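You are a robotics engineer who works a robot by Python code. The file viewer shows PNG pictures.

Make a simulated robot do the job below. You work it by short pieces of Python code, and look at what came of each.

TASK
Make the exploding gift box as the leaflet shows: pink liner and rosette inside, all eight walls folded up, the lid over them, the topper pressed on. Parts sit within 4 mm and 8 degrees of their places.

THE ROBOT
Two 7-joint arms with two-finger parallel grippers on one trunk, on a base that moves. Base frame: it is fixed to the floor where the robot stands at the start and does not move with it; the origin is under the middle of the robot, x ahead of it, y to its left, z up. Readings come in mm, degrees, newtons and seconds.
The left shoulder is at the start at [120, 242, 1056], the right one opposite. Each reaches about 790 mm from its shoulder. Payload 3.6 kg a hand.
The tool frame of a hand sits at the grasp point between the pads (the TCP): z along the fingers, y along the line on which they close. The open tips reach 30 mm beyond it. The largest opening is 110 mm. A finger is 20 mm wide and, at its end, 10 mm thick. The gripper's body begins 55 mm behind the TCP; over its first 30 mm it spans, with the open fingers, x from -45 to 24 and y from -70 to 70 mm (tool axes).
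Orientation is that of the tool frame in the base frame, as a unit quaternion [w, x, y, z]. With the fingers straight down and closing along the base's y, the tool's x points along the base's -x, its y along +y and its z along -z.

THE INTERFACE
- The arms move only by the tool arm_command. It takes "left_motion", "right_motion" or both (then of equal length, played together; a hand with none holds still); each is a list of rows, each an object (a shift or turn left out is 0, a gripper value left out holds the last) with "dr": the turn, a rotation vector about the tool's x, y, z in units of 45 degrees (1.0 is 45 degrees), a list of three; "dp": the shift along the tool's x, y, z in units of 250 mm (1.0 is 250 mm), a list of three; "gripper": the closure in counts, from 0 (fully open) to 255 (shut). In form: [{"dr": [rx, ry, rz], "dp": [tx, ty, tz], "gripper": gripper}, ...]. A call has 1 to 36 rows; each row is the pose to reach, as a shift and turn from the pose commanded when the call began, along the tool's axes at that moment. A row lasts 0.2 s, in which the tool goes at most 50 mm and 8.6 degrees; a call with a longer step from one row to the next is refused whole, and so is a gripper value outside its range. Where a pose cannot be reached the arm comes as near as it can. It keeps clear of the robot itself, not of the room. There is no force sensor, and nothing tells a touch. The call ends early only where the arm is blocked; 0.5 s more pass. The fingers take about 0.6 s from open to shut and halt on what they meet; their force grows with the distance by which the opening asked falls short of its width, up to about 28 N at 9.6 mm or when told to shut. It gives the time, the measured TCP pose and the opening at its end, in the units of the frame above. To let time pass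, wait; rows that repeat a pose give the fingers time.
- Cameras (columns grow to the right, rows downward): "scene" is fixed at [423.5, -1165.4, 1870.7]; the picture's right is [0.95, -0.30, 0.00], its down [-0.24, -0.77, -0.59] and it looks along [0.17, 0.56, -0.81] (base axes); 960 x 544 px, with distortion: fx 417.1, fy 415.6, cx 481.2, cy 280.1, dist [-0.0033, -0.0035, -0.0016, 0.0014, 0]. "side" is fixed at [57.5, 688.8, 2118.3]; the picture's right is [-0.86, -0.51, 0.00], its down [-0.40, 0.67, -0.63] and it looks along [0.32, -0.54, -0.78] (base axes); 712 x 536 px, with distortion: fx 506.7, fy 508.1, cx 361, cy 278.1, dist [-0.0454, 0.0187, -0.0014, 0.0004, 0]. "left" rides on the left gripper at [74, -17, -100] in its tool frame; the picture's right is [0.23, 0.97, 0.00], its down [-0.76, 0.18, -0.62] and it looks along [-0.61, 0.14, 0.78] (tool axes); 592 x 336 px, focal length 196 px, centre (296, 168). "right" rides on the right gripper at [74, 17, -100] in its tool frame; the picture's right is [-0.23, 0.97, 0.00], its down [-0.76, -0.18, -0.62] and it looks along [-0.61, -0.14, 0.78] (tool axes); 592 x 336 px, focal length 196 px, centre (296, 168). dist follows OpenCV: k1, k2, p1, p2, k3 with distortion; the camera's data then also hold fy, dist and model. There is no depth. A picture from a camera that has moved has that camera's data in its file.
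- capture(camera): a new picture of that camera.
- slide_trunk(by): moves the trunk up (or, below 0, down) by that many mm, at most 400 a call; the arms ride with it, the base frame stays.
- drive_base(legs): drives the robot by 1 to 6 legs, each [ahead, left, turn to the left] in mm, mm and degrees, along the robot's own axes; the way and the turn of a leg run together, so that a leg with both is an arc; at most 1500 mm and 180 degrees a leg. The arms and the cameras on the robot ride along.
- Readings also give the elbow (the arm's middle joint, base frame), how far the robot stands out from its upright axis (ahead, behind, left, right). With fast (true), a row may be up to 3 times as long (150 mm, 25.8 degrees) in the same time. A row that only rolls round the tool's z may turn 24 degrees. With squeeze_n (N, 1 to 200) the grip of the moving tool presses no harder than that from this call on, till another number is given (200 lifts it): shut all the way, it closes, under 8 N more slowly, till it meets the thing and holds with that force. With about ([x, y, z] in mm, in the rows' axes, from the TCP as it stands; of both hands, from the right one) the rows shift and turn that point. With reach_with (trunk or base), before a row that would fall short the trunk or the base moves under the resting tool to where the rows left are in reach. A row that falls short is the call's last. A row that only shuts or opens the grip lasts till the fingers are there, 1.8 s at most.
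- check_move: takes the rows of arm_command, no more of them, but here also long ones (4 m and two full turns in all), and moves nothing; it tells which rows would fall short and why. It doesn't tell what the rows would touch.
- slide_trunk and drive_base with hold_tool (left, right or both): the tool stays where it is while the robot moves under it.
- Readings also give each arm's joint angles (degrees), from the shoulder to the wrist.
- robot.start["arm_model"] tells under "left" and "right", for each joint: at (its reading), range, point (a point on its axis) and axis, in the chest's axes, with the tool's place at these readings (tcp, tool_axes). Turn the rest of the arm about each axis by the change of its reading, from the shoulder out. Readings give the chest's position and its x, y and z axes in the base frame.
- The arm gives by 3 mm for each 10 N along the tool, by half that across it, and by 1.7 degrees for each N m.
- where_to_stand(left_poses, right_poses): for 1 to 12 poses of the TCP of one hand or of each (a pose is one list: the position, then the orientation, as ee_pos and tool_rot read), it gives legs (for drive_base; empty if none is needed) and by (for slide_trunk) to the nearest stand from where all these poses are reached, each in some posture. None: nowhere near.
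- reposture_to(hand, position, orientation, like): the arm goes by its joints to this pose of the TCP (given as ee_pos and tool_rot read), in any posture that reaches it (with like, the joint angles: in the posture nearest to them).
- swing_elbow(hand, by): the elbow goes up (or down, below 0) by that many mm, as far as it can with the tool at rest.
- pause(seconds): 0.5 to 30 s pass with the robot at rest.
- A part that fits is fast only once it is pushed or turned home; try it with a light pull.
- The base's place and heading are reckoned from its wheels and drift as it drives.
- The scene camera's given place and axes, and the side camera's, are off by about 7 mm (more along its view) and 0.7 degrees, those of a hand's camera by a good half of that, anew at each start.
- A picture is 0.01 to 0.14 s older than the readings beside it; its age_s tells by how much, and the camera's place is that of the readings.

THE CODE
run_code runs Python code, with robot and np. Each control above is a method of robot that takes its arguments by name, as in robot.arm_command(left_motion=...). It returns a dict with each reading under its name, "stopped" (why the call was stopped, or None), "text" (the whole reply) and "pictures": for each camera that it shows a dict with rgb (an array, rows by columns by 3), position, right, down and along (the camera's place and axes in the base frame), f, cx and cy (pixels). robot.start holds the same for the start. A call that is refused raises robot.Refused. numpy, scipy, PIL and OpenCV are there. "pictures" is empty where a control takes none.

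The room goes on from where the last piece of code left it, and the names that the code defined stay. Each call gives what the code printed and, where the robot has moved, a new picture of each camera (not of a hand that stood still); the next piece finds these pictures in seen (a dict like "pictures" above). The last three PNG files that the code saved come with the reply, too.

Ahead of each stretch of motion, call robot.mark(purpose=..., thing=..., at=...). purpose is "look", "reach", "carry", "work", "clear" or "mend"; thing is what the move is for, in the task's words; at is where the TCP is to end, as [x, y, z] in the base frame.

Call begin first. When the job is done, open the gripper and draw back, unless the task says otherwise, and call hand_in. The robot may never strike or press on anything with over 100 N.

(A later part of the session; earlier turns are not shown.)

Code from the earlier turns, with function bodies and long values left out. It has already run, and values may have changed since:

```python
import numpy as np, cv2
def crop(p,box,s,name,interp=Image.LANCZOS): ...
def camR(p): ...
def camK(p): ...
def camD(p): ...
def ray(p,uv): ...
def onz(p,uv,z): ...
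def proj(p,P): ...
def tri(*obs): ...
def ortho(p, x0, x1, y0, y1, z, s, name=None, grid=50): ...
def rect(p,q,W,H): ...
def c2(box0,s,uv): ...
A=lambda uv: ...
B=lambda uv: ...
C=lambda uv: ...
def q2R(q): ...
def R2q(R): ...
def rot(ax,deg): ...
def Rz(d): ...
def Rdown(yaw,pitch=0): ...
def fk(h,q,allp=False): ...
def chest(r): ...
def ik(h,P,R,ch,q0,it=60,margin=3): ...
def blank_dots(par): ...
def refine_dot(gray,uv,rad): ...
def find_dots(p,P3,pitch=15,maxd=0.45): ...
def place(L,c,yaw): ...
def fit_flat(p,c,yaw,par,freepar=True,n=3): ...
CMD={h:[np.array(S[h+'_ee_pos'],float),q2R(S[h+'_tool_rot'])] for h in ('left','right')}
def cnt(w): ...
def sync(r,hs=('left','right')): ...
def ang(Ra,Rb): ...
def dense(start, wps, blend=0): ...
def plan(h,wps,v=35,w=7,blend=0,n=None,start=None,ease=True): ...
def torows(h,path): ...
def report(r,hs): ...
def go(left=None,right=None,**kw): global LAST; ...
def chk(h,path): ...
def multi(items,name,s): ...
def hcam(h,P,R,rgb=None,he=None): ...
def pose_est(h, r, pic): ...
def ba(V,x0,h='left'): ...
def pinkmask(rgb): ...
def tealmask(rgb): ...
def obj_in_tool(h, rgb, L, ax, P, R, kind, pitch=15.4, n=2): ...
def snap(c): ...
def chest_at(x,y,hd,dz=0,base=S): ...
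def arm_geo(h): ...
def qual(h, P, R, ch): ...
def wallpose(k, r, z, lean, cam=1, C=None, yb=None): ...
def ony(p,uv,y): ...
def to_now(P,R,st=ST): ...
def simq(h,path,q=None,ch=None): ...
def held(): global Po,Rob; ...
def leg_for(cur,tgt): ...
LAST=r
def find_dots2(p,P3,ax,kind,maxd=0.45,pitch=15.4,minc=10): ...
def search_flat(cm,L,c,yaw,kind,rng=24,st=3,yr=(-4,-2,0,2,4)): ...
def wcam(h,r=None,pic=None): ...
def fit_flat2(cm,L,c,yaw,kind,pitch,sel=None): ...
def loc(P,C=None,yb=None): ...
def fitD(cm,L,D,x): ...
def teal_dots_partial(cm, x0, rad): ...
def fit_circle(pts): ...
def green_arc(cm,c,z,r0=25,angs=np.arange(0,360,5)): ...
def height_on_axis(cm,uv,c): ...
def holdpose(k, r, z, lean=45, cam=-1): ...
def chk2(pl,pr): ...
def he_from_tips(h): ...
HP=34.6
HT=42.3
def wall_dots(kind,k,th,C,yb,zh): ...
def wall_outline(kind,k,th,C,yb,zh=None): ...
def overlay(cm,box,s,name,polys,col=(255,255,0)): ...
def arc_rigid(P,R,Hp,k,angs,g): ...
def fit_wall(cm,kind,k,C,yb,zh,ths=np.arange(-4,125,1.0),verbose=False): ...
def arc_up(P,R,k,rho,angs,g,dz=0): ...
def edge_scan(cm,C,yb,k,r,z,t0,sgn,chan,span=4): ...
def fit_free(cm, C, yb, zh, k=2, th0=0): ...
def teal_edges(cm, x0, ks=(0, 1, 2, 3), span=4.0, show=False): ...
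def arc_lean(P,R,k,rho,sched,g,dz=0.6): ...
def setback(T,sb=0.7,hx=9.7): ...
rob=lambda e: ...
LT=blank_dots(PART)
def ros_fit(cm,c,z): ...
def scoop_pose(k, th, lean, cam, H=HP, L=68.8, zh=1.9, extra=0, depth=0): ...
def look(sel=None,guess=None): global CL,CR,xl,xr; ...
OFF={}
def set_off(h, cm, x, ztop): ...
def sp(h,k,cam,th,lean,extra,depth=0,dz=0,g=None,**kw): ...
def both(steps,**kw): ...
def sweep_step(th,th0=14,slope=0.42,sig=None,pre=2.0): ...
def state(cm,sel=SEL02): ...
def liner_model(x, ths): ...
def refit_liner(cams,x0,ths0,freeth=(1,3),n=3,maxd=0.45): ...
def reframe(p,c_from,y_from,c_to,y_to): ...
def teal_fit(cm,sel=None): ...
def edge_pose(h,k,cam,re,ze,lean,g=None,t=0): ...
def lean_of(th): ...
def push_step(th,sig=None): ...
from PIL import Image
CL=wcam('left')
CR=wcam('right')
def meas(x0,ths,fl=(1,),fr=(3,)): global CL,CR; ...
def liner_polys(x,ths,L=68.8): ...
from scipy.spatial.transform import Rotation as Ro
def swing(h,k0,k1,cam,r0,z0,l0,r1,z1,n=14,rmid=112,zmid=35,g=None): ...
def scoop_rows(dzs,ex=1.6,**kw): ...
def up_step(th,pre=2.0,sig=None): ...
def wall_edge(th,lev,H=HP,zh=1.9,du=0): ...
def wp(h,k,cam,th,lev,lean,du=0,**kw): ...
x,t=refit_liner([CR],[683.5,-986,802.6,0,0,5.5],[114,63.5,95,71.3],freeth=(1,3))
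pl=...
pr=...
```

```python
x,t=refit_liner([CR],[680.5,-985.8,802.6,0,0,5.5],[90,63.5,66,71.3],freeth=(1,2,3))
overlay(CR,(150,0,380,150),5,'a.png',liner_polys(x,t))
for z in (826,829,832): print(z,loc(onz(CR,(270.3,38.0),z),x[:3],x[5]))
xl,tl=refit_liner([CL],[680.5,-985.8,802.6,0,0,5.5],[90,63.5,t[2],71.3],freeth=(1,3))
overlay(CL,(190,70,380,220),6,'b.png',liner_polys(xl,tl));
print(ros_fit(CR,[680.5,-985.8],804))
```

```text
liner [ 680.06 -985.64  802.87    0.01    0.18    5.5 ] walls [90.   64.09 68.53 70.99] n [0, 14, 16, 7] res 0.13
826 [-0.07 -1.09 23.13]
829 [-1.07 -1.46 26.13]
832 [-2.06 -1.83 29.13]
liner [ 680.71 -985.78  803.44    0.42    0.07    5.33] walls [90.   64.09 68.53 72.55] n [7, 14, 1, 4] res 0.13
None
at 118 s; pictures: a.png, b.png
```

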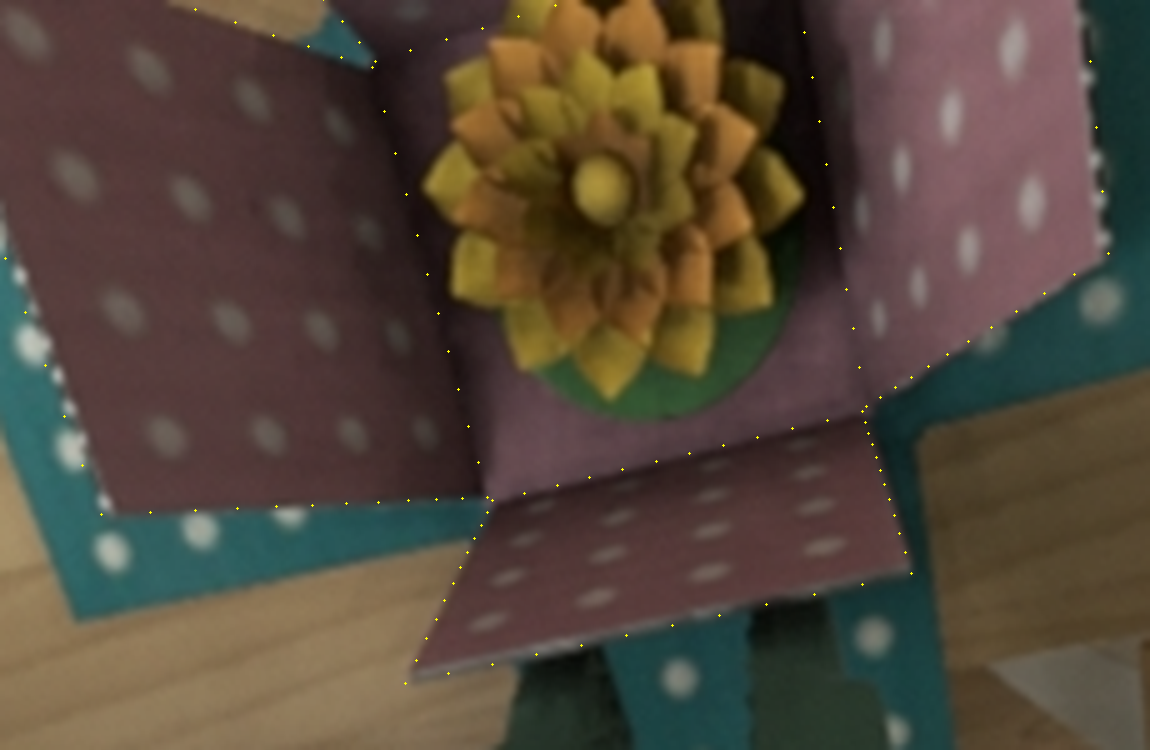

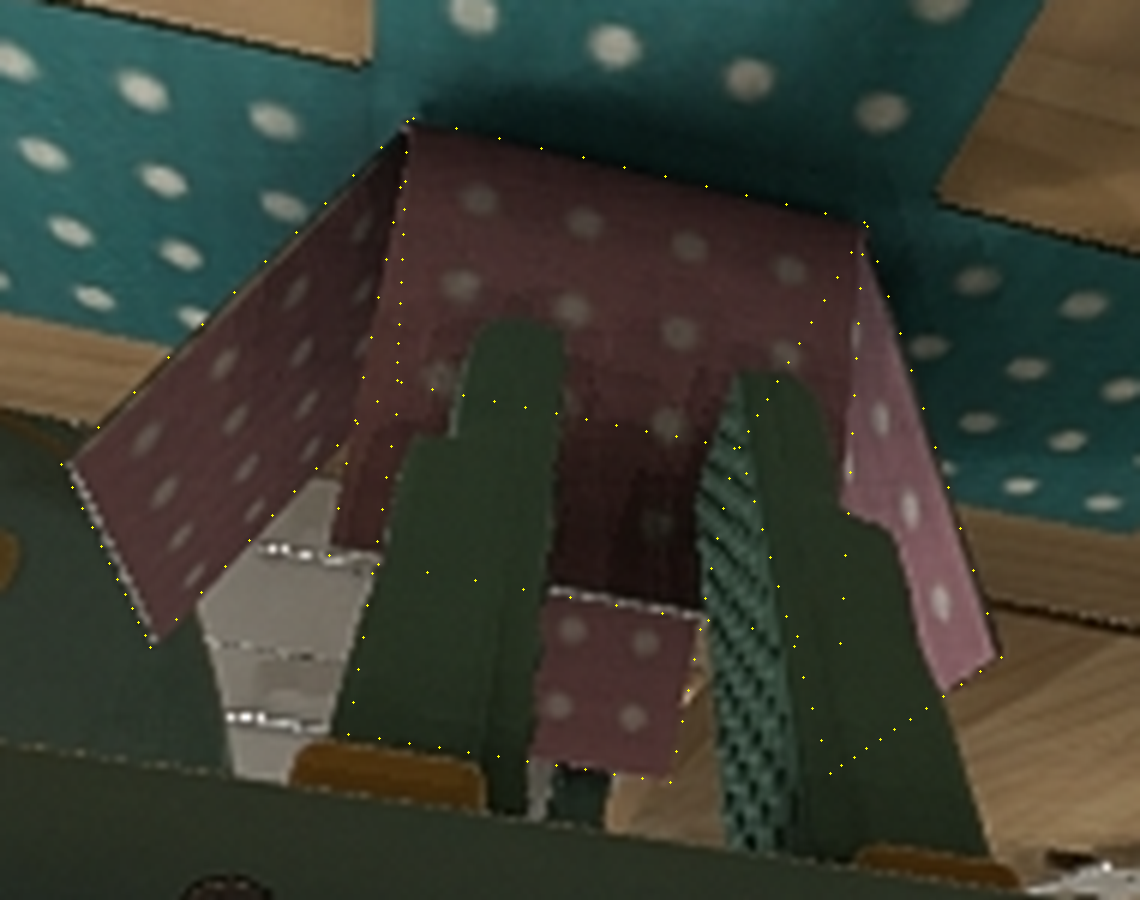

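```python
C0=np.array([680.0,-986.8,800.]);YB=5.7
pl=[edge_pose('left',0,1,*s) for s in [(42,54,27),(52,51,25),(60,48,23)]]
pr=[edge_pose('right',2,-1,*s) for s in [(61,49,22),(65,48,22),(68,47,22)]]
robot.mark(purpose='clear',thing='pink liner walls',at=[float(v) for v in pl[-1][0]])
r=go(left=pl,right=pr)
meas([680.5,-986.0,802.6,0,0,5.45],[81,64,69,71],fl=(1,3),fr=(1,2,3))
xl,tl=refit_liner([CL],[680.5,-985.8,802.6,0,0,5.5],[81,64,69,71],freeth=(1,2,3))
overlay(CL,(190,70,380,220),6,'b.png',liner_polys(xl,tl));
```

```text
left t 119.6 pos [ 759.3 -979.5  871. ] err [ 0.03 -0.85  0.93] rot err [ 0.06 -0.02 -0.22] w 19.7 q [98.7, 13.4, -78.6, 69.4, 142.2, -117.9, -47.9]
right t 119.6 pos [ 591.9 -995.   872.1] err [-0.17  0.76  0.01] rot err [-0.21 -0.18 -0.37] w 19.8 q [107.6, 35.4, -93.0, 137.3, -140.3, 95.1, 40.3]
tip [67.26 -0.92 43.39]
tip [-77.85   0.31  44.03]
liner [ 678.08 -985.63  801.2     2.53    0.49    5.6 ] walls [81.   61.67 69.   71.  ] n [4, 14, 2, 0] res 0.04
[-1.79  1.36  1.2 ]
liner [ 679.   -986.01  801.95    1.12   -0.02    5.69] walls [81.   62.51 73.   71.82] n [0, 11, 9, 4] res 0.11
[-0.91  0.89  1.95]
liner [ 678.23 -985.65  801.32    2.46    0.47    5.61] walls [81.   61.74 65.93 71.  ] n [4, 14, 2, 0] res 0.04
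at 120 s; pictures: scene, right, left, side, both.png, b.png
```

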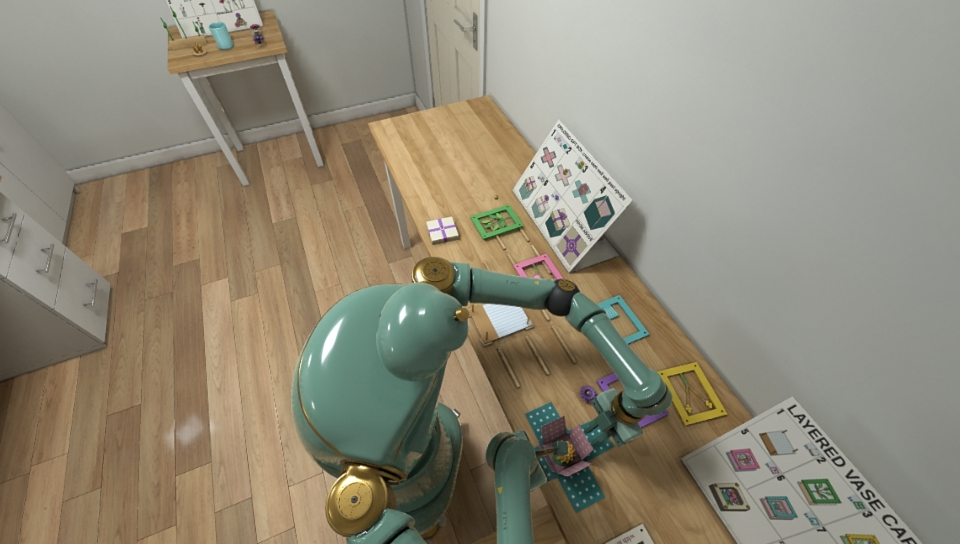

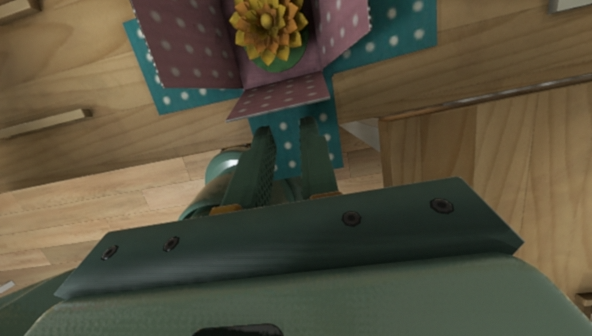

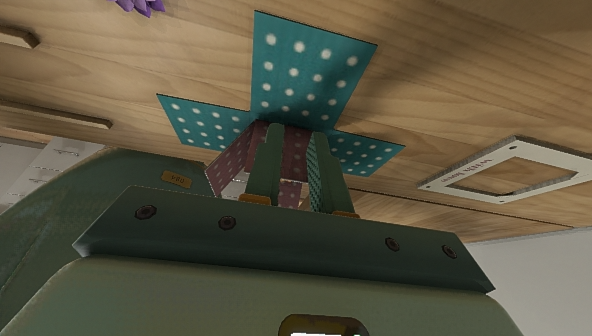

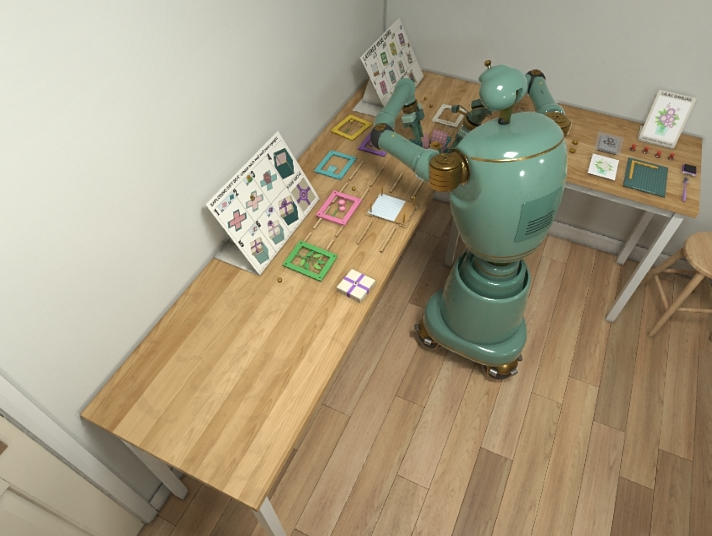

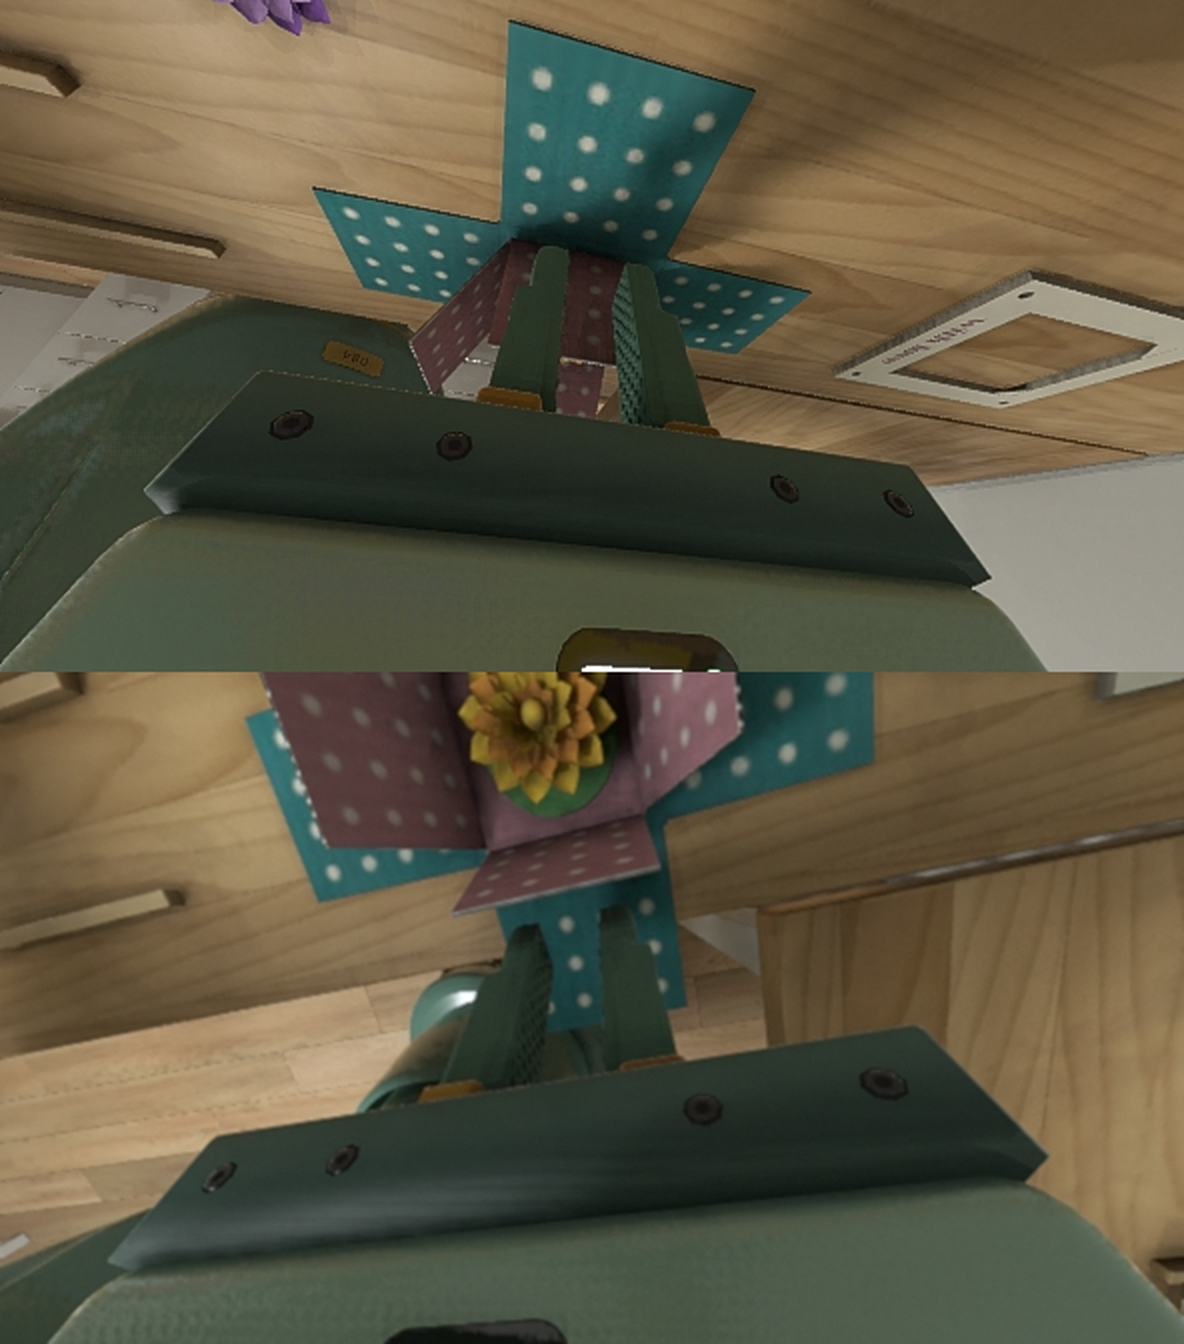

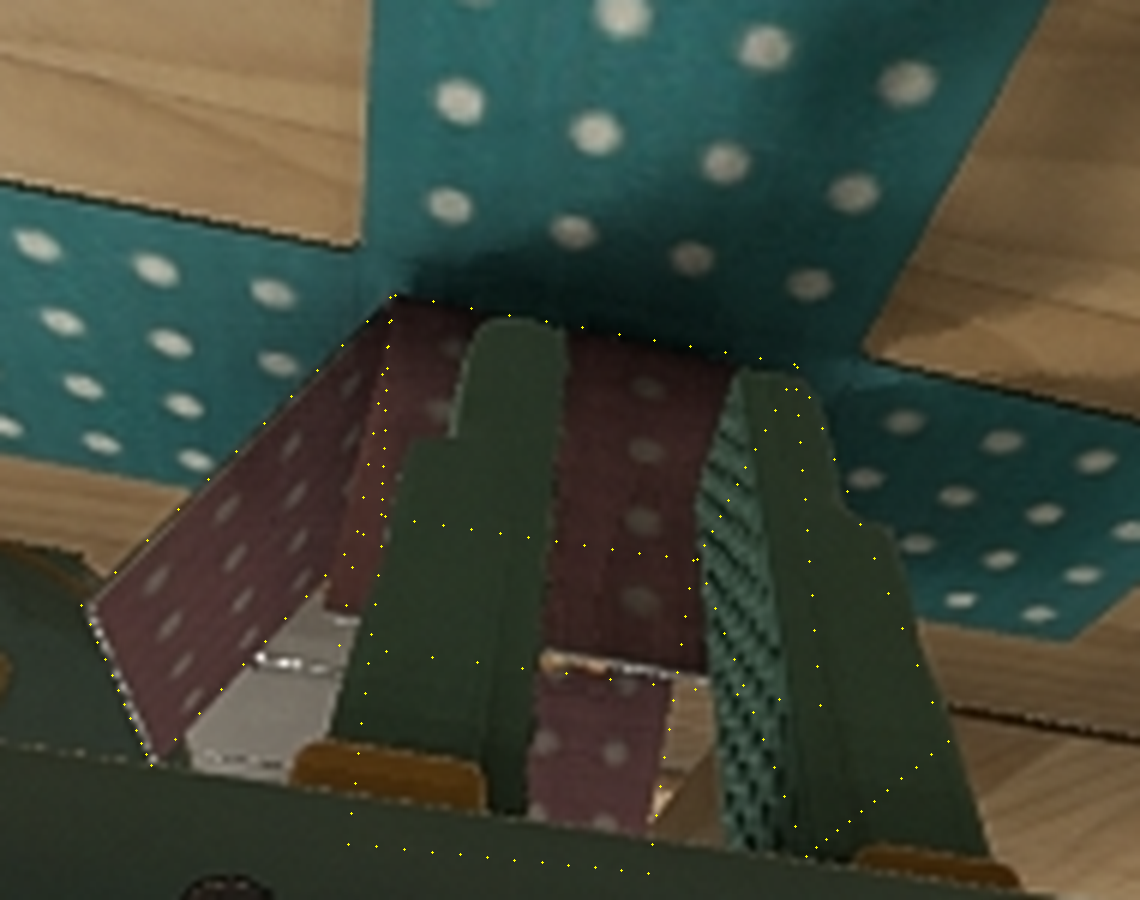

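```python
tf=teal_fit(CL);print(tf)
def wall_angle(cm,k,uv,C,yb,H=HP,L=68.8,zh=1.9):
    # angle at which the wall's top edge passes through the pixel's ray
    o,d=ray(cm,uv);W=Rz(-(yb+90*k));o=W@(o-np.r_[C[:2],C[2]]);d=W@d
    o2=np.array([o[0]-H,o[2]-zh]);d2=np.array([d[0],d[2]]);a=d2@d2;b=2*o2@d2;c=o2@o2-L*L;D=b*b-4*a*c
    if D<0: return None
    out=[]
    for s in ((-b-np.sqrt(D))/2/a,(-b+np.sqrt(D))/2/a):
        p=o2+s*d2;out.append((round(float(np.degrees(np.arctan2(p[1],p[0]))),1),round(float(o[1]+s*d[1]),1)))
    return out
Cl=np.r_[tf[0][:2]+[0.5,1.0],tf[0][2]-1.25]
print(wall_angle(CL,0,c2((190,70),6,(630,668)),Cl,5.5),wall_angle(CL,0,c2((190,70),6,(327,607)),Cl,5.5))
overlay(CL,(190,70,380,220),6,'b.png',liner_polys(np.r_[Cl[:2],Cl[2]+2.5,0,0,5.5],[80,64,69,71]));
```

```text
(array([ 679.19, -986.86,  801.62,    5.7 ]), 39, 0.065)
[(76.7, -6.9), (154.3, -20.1)] [(75.1, 31.0), (156.9, 40.5)]
at 120 s; pictures: b.png
```

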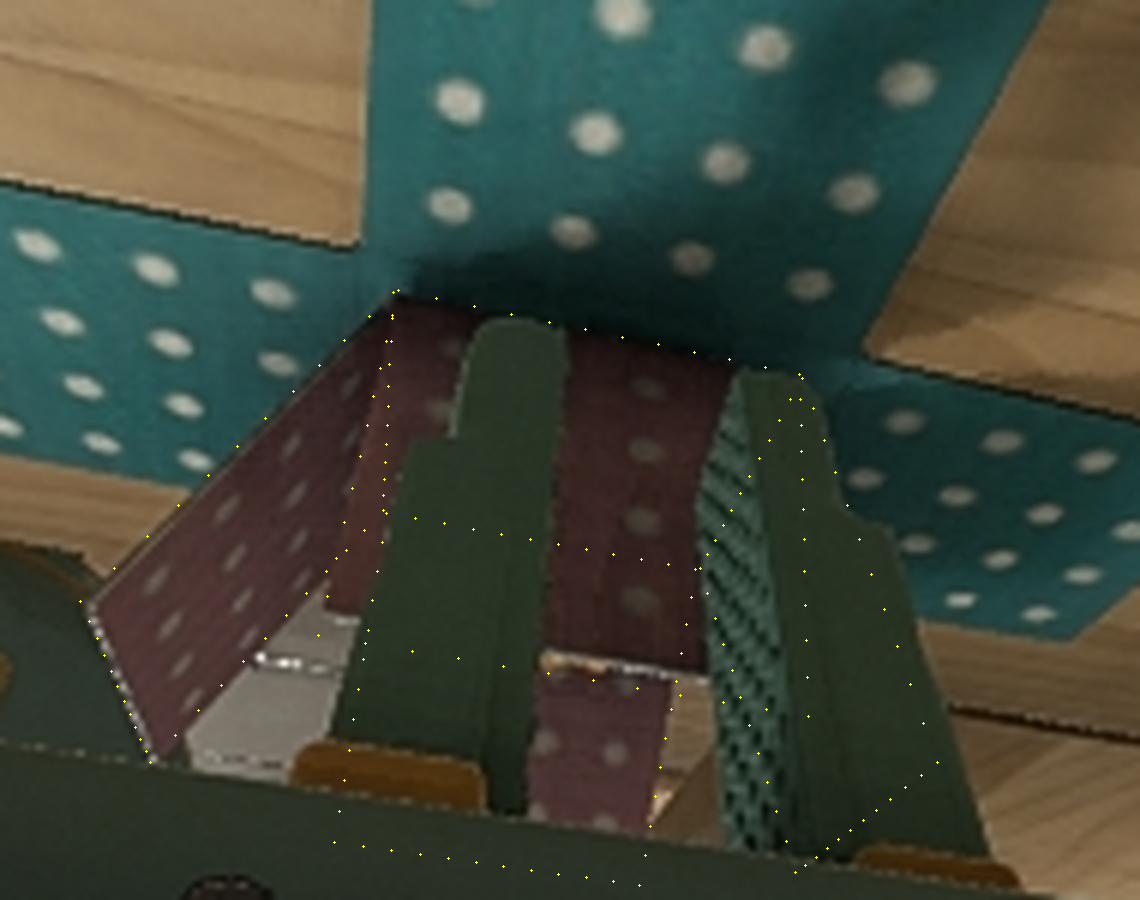

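```python
C0=np.array([679.8,-986.8,800.]);YB=5.7
TK=dict(H=HT,L=81.7,zh=0.65)
Pl,Rl,_=sp('left',0,1,0,0,-3.0,0,4.5,**TK);Pr,Rr,_=sp('right',2,-1,0,0,-3.0,0,3.5,**TK)
mid=lambda h,k,cam:edge_pose(h,k,cam,112,28,6)
pl=plan('left',[mid('left',0,1),(Pl,Rl,None)],v=22,blend=15,n=6);pr=plan('right',[mid('right',2,-1),(Pr,Rr,None)],v=22,blend=15,n=6)
print(chk2(pl,pr))
robot.mark(purpose='reach',thing='teal walls',at=[float(v) for v in Pl])
r=go(left=pl,right=pr)
CL=wcam('left');CR=wcam('right')
for h,cm in (('left',CL),('right',CR)):
    f=teal_fit(cm);e=teal_edges(cm,[679.8,-986.8,801.25,5.7]);print(h,f,e)
    print(' tip',loc(cm['tcp']+30*cm['R'][:,2]),'cmd',loc(CMD[h][0]+30*CMD[h][1][:,2]))
    if f: print(' rel',loc(cm['tcp']+30*cm['R'][:,2],f[0][:3],f[0][3]))
Image.fromarray(np.vstack([CL['rgb'],CR['rgb']])).resize((592*2,336*4),Image.LANCZOS).save('both.png')
```

```text
every row is in reach
left t 121.2 pos [ 814.9 -971.6  831.7] err [ 0.05  1.48 -1.1 ] rot err [-0.11 -0.01  0.03] w 19.7 q [97.5, 14.1, -82.2, 73.3, 117.5, -113.4, -48.8]
right t 121.2 pos [ 542.8 -999.3  832.3] err [-0.84  1.27 -2.16] rot err [-0.11 -0.12 -0.2 ] w 19.8 q [106.9, 32.8, -98.1, 132.5, -126.5, 101.2, 33.3]
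left (array([ 679.28, -985.76,  799.7 ,    5.65]), 3, 0.009) (array([ 680.68, -986.34,  801.25,    5.94]), 12, np.float64(0.0), 0.04)
 tip [135.88   1.04   2.07] cmd [135.74   0.24   2.8 ]
 rel [136.3    0.06   2.38]
right (array([ 680.3 , -986.18,  801.65,    5.85]), 10, 0.088) (array([ 680.92, -986.48,  801.25,    5.61]), 18, np.float64(-0.2), 0.07)
 tip [-138.33    0.82    2.84] cmd [-136.86   -0.18    4.46]
 rel [-138.89    0.63    1.19]
at 121 s; pictures: scene, right, left, side, both.png
```

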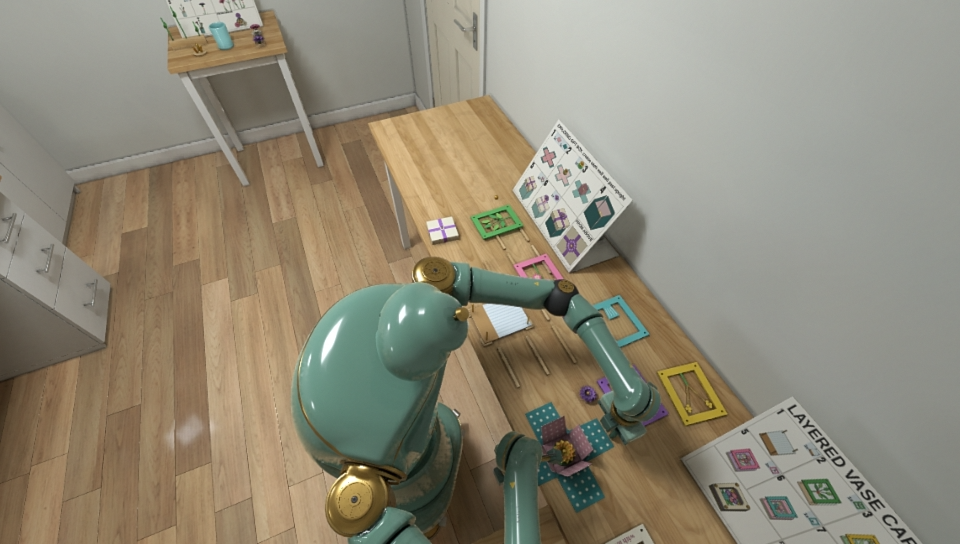

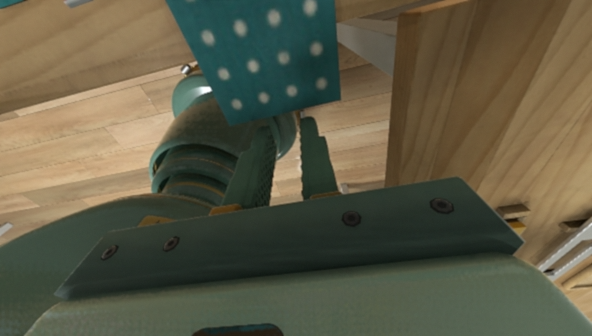

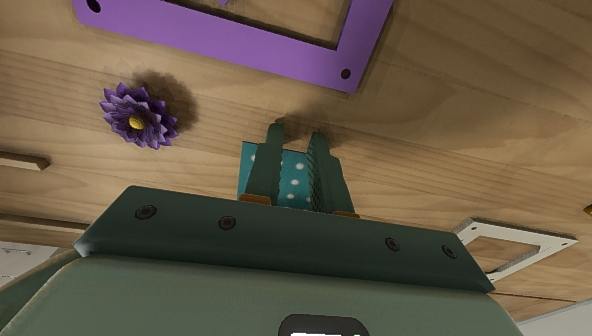

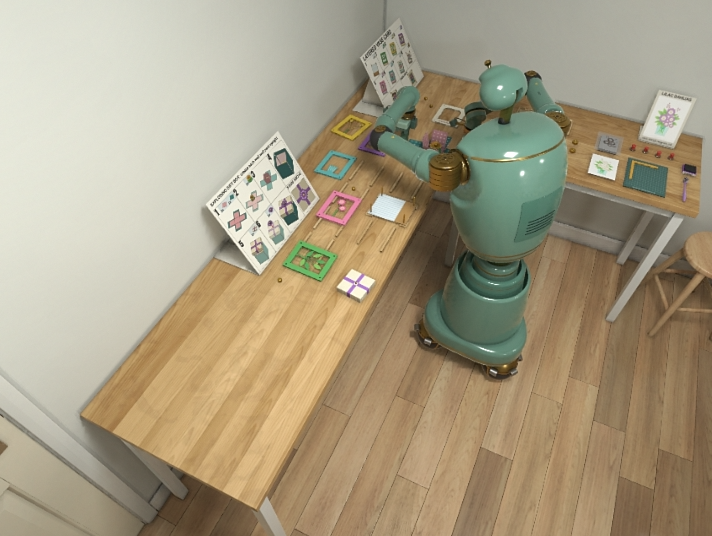

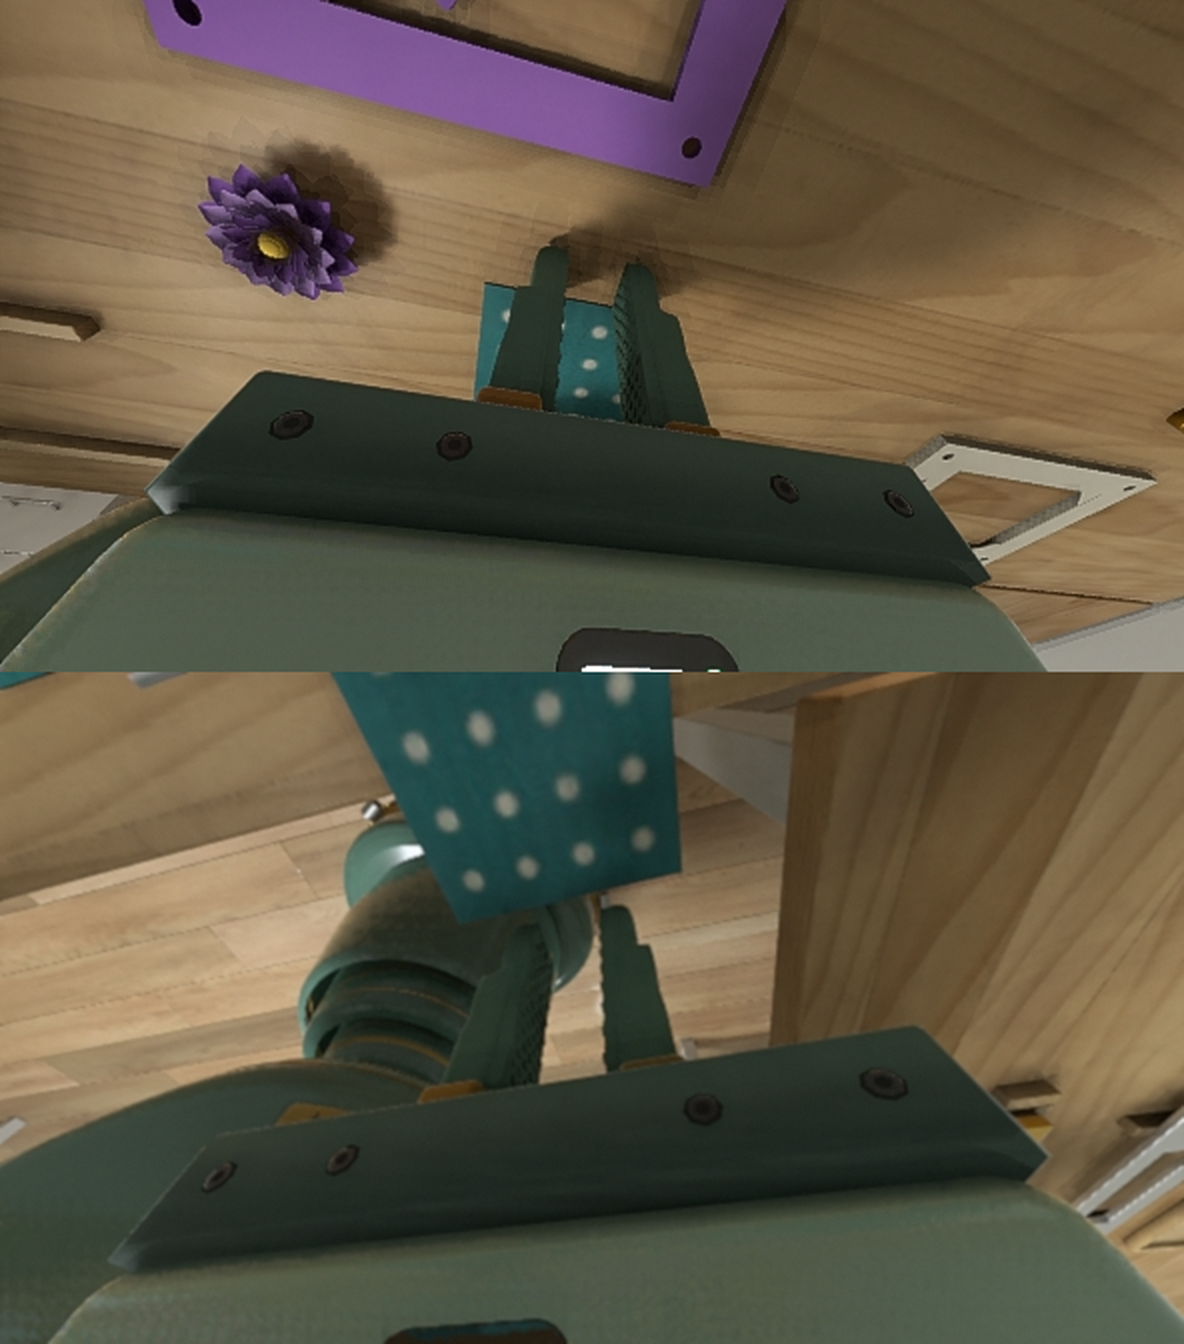

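```python
C0=np.array([680.2,-986.5,800.])
OFF['left']=Rz(YB)@np.array([0.2,0,-1.0]);OFF['right']=Rz(YB)@np.array([1.2,-0.5,1.0-2.5])
pp=scoop_rows({'left':-1.3,'right':0.0},ex=1.5,**TK)
robot.mark(purpose='work',thing='teal walls',at=[float(v) for v in pp['left'][-1][0]])
r=go(**pp)
CL=wcam('left');CR=wcam('right')
print(fit_wall(CL,'teal',0,C0,YB,801.25),fit_wall(CR,'teal',2,C0,YB,801.25))
def teal_polys(x,ths,L=81.7):
    Rm=Ro.from_rotvec(np.radians([x[3],x[4],0])).as_matrix()@Rz(x[5]);out=[]
    for k in range(4):
        t=np.radians(ths[k]);d=np.array([np.cos(t),0,np.sin(t)])
        Ps=np.array([[HT,-41,-.62],np.array([HT,-38.7,-.62])+d*L,np.array([HT,38.7,-.62])+d*L,[HT,41,-.62]])
        out.append(Ps@Rz(90*k).T@Rm.T+x[:3])
    return out
xt=np.array([680.2,-986.5,801.25,0,0,YB])
overlay(CL,(200,85,400,220),5,'a.png',teal_polys(xt,[14,0,14,0]));overlay(CR,(130,0,380,170),4,'b.png',teal_polys(xt,[14,0,14,0]));
```

```text
left t 123.9 pos [ 811.5 -972.8  848.5] err [1.97 0.79 0.08] rot err [-0.11 -0.01  0.03] w 19.7 q [99.3, 14.3, -82.3, 74.6, 120.0, -114.9, -46.9]
right t 123.9 pos [ 552.6 -998.7  848.1] err [0.28 1.07 0.18] rot err [-0.11 -0.01 -0.31] w 19.8 q [108.7, 32.0, -96.4, 130.4, -123.8, 102.3, 31.2]
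(np.float64(-8.3), 3, 1.57) (np.float64(34.0), 6, 3.2)
at 124 s; pictures: scene, right, left, side, a.png, b.png
```

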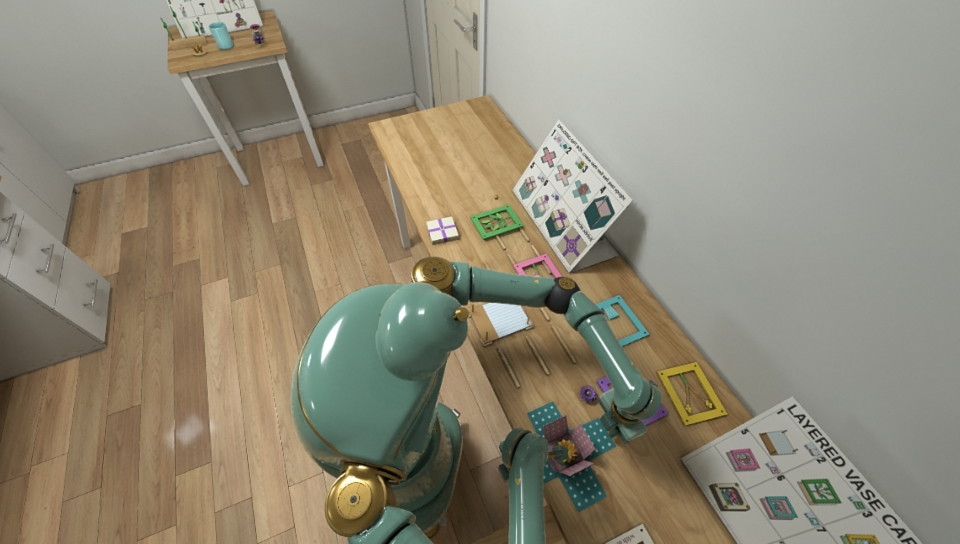

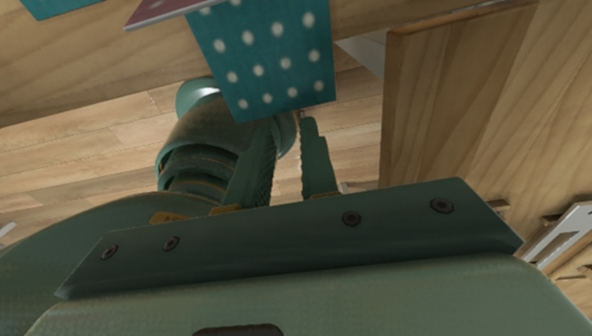

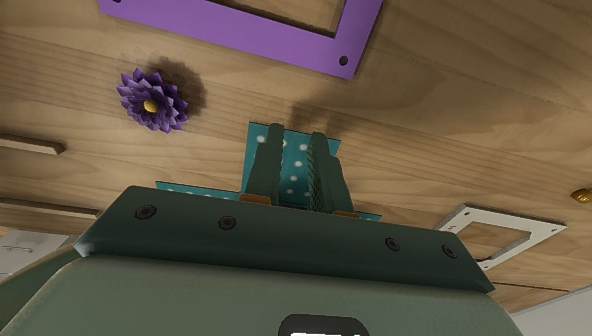

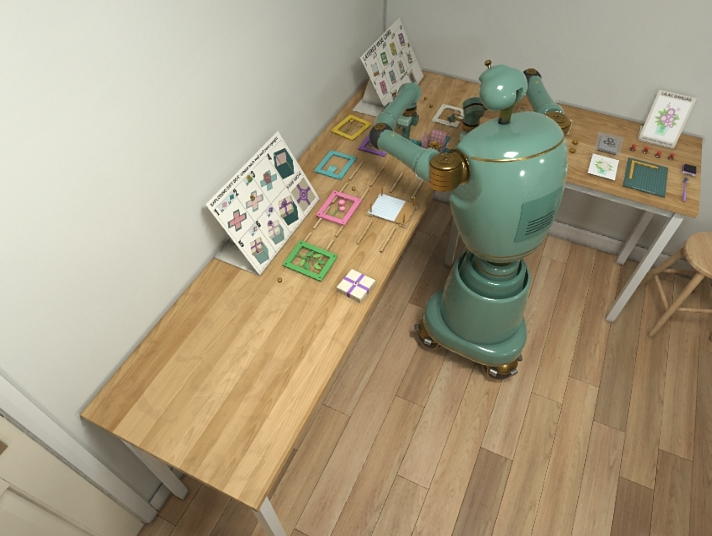

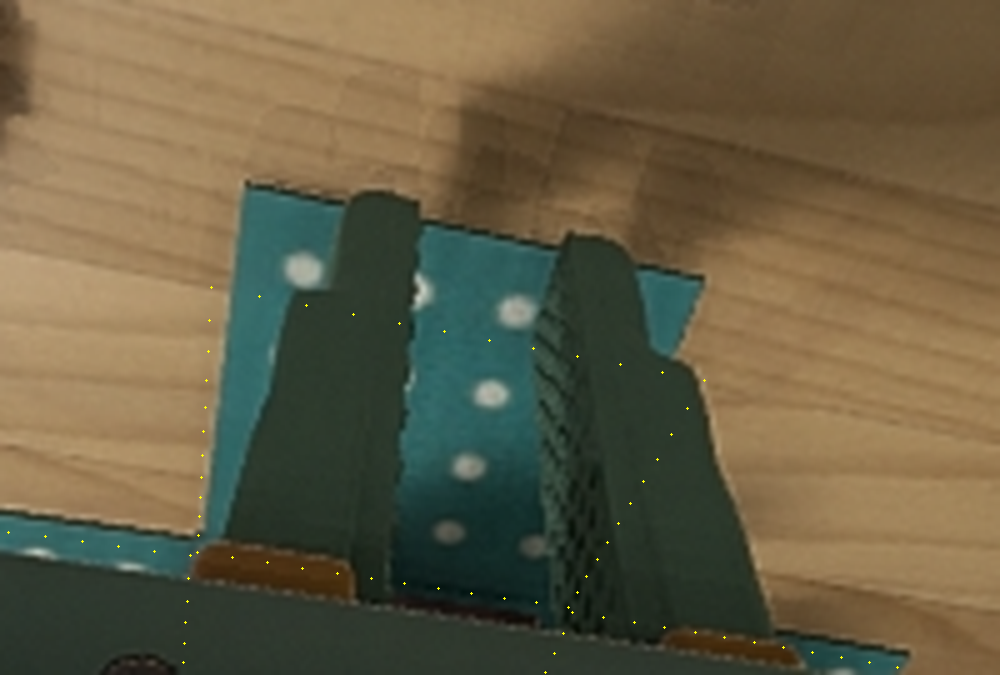

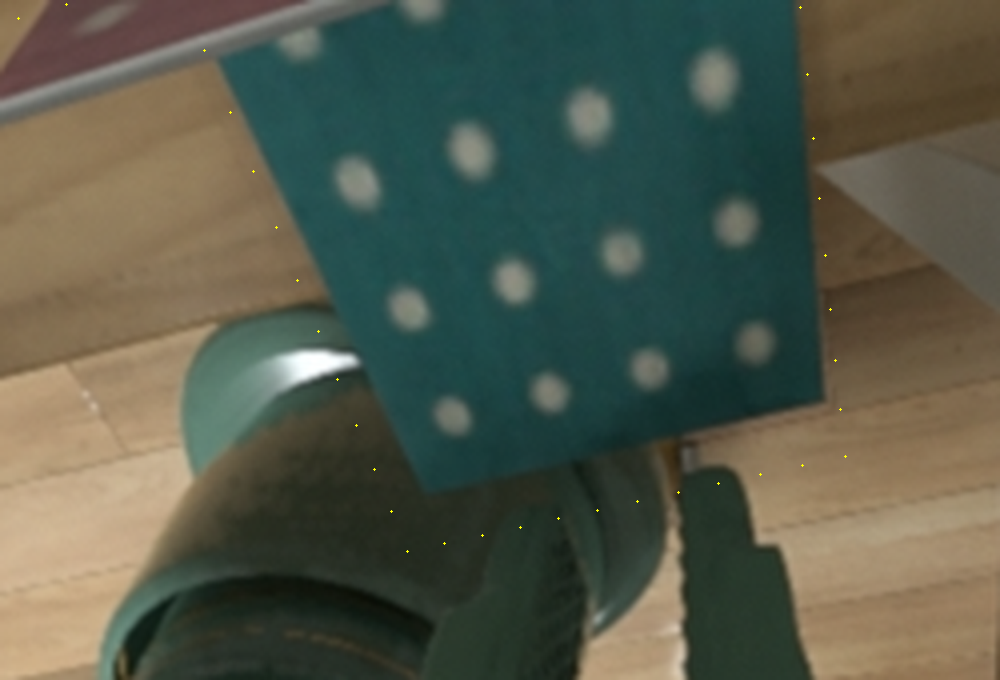

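```python
for h,cm in (('left',CL),('right',CR)):
    try: f=fit_flat2(cm,LT,np.array([684.0,-986.2,801.25]),YB,'teal',18.6)
    except Exception as e: f=None
    e=teal_edges(cm,[684.0,-986.2,801.25,5.7]);print(h,f,e)
    print(' tip',loc(cm['tcp']+30*cm['R'][:,2]),'cmd',loc(CMD[h][0]+30*CMD[h][1][:,2]))
    if f: print(' rel',loc(cm['tcp']+30*cm['R'][:,2],f[0][:3],f[0][3]))
sc_=snap('scene');crop(sc_,(505,390,645,520),7,'a.png');
print(LAST['text'][:600])
```

```text
left (array([ 685.01, -986.33,  800.59,    5.41]), 3, 0.013) (array([ 685.87, -986.43,  801.25,    5.45]), 24, np.float64(-0.1), 0.18)
 tip [131.68   0.44  18.51] cmd [129.97  -0.    18.42]
 rel [126.88   1.38  17.91]
right (array([ 684.84, -986.34,  802.23,    5.63]), 11, 0.063) (array([ 684.94, -985.94,  801.25,    5.84]), 25, np.float64(-0.17), 0.08)
 tip [-128.83   -0.64   18.49] cmd [-128.57   -0.5    17.92]
 rel [-133.46   -0.5    16.26]
time: 123.9
left_ee_pos: [811.5, -972.8, 848.5]
left_tool_rot: [0.001, 0.999, 0.05, 0.0]
left_width: 19.7
left_joint angles: [99.3, 14.3, -82.3, 74.6, 120.0, -114.9, -46.9]
left_elbow: [776.7, -683.8, 1021.2]
right_ee_pos: [552.6, -998.7, 848.1]
right_tool_rot: [0.001, 0.999, 0.047, 0.0]
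right_width: 19.8
right_joint angles: [108.7, 32.0, -96.4, 130.4, -123.8, 102.3, 31.2]
right_elbow: [419.1, -1253.7, 1063.8]
left joints allow a turn about the tool's z of: [140.0, -250.0]
right joints allow a turn about the tool's z of: [170.0, -210.0]
trunk travel left (down, up): [-175.0, 588.0]
robot x, y,
at 124 s; pictures: a.png
```

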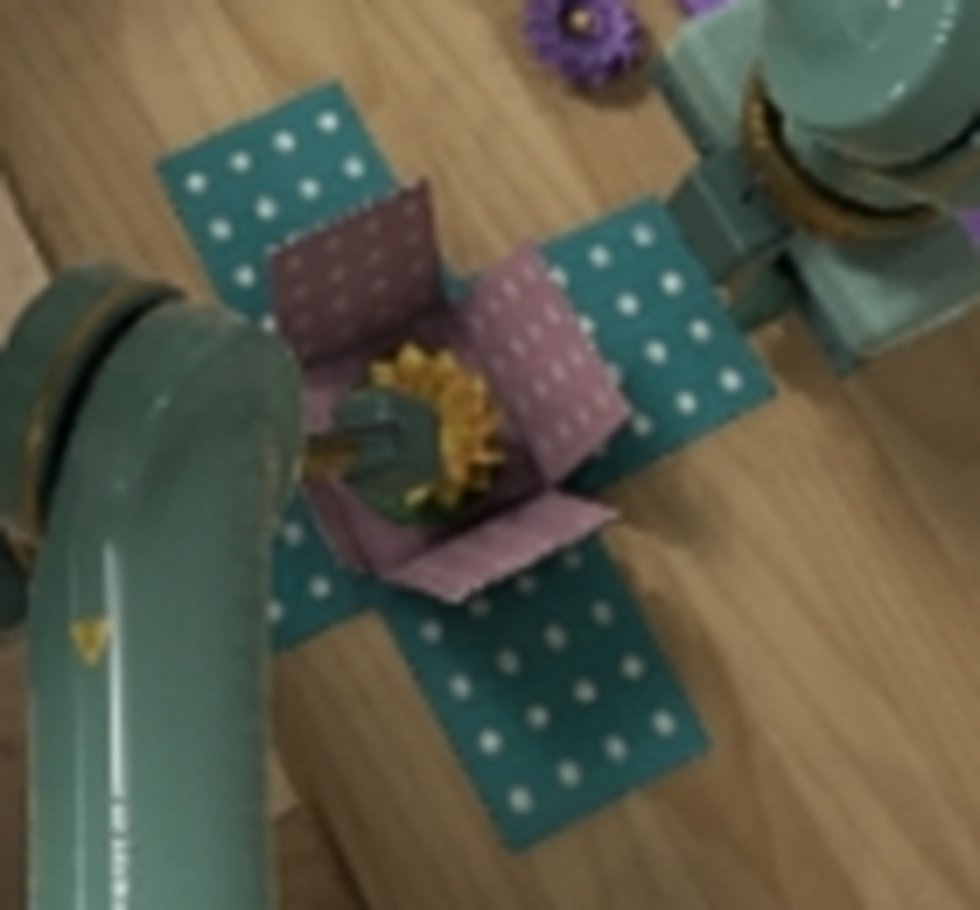

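```python
C0=np.array([684.9,-986.3,800.]);YB=5.6
OFF['left']=Rz(YB)@np.array([0,0,-1.0]);OFF['right']=Rz(YB)@np.array([0,-0.3,1.0-2.0])
pl=[sp('left',0,1,*s,**TK) for s in [(0,0,-2.5,0,12),(0,0,-2.5,0,4),(0,0,-2.0,0,-1.0),(0,0,-1.0,0,-1.0),(0,0,2.7,0,-0.9),(0,0,2.7,0,-0.7)]]
pr=[sp('right',2,-1,*s,**TK) for s in [(0,0,-2.5,0,12),(0,0,-4.5,0,4),(0,0,-4.5,0,0),(0,0,-4.5,0,0),(0,0,-3.5,0,0),(0,0,-3.0,0,0)]]
robot.mark(purpose='mend',thing='teal walls',at=[float(v) for v in pl[-1][0]])
r=go(left=pl,right=pr)
def rel_now(th=0,verbose=True):
    global CL,CR
    CL=wcam('left');CR=wcam('right');out={}
    for h,cm,k in (('left',CL,0),('right',CR,2)):
        tip=cm['tcp']+30*cm['R'][:,2]
        try:
            f=fit_flat2(cm,LT,np.r_[C0[:2]-[1,0],801.25],YB,'teal',18.6);out[h]=f
            print(h,f,'rel',loc(tip,f[0][:3],f[0][3]))
        except Exception as e: print(h,e)
        e=teal_edges(cm,[C0[0]-1,C0[1],801.25,YB]);print('  edges',e,loc(tip,e[0][:3],e[0][3]) if e else None,'tip',loc(tip),'cmd',loc(CMD[h][0]+30*CMD[h][1][:,2]))
rel_now()
ZL=CL
crop(CL,(235,110,355,220),9,'a.png');crop(CR,(210,70,350,160),8,'b.png');
```

```text
left t 125.5 pos [ 816.7 -973.2  828.8] err [1.43 0.32 0.45] rot err [ 0.01 -0.11  0.02] w 19.7 q [97.2, 13.7, -82.1, 72.5, 117.0, -113.5, -49.4]
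right t 125.5 pos [ 548.9 -998.6  828.4] err [ 0.02  1.34 -0.65] rot err [-0.11 -0.01 -0.21] w 19.8 q [106.4, 31.9, -98.4, 130.7, -126.7, 100.8, 32.6]
left (array([ 681.81, -986.91,  798.64,    5.47]), 3, 0.014) rel [135.16   0.16   0.18]
  edges (array([ 684.16, -987.7 ,  801.25,    5.93]), 13, np.float64(-0.0), 0.03) [132.89   0.1   -2.43] tip [132.02  -0.46  -1.18] cmd [131.    -0.    -1.65]
right (array([ 682.96, -986.33,  801.79,    5.65]), 11, 0.147) rel [-134.64    1.15   -3.5 ]
  edges (array([ 683.65, -986.53,  801.25,    5.46]), 18, np.float64(-0.15), 0.06) [-135.32    0.96   -2.95] tip [-136.58    1.18   -1.7 ] cmd [-136.7    -0.3    -0.95]
at 126 s; pictures: scene, right, left, side, a.png, b.png
```

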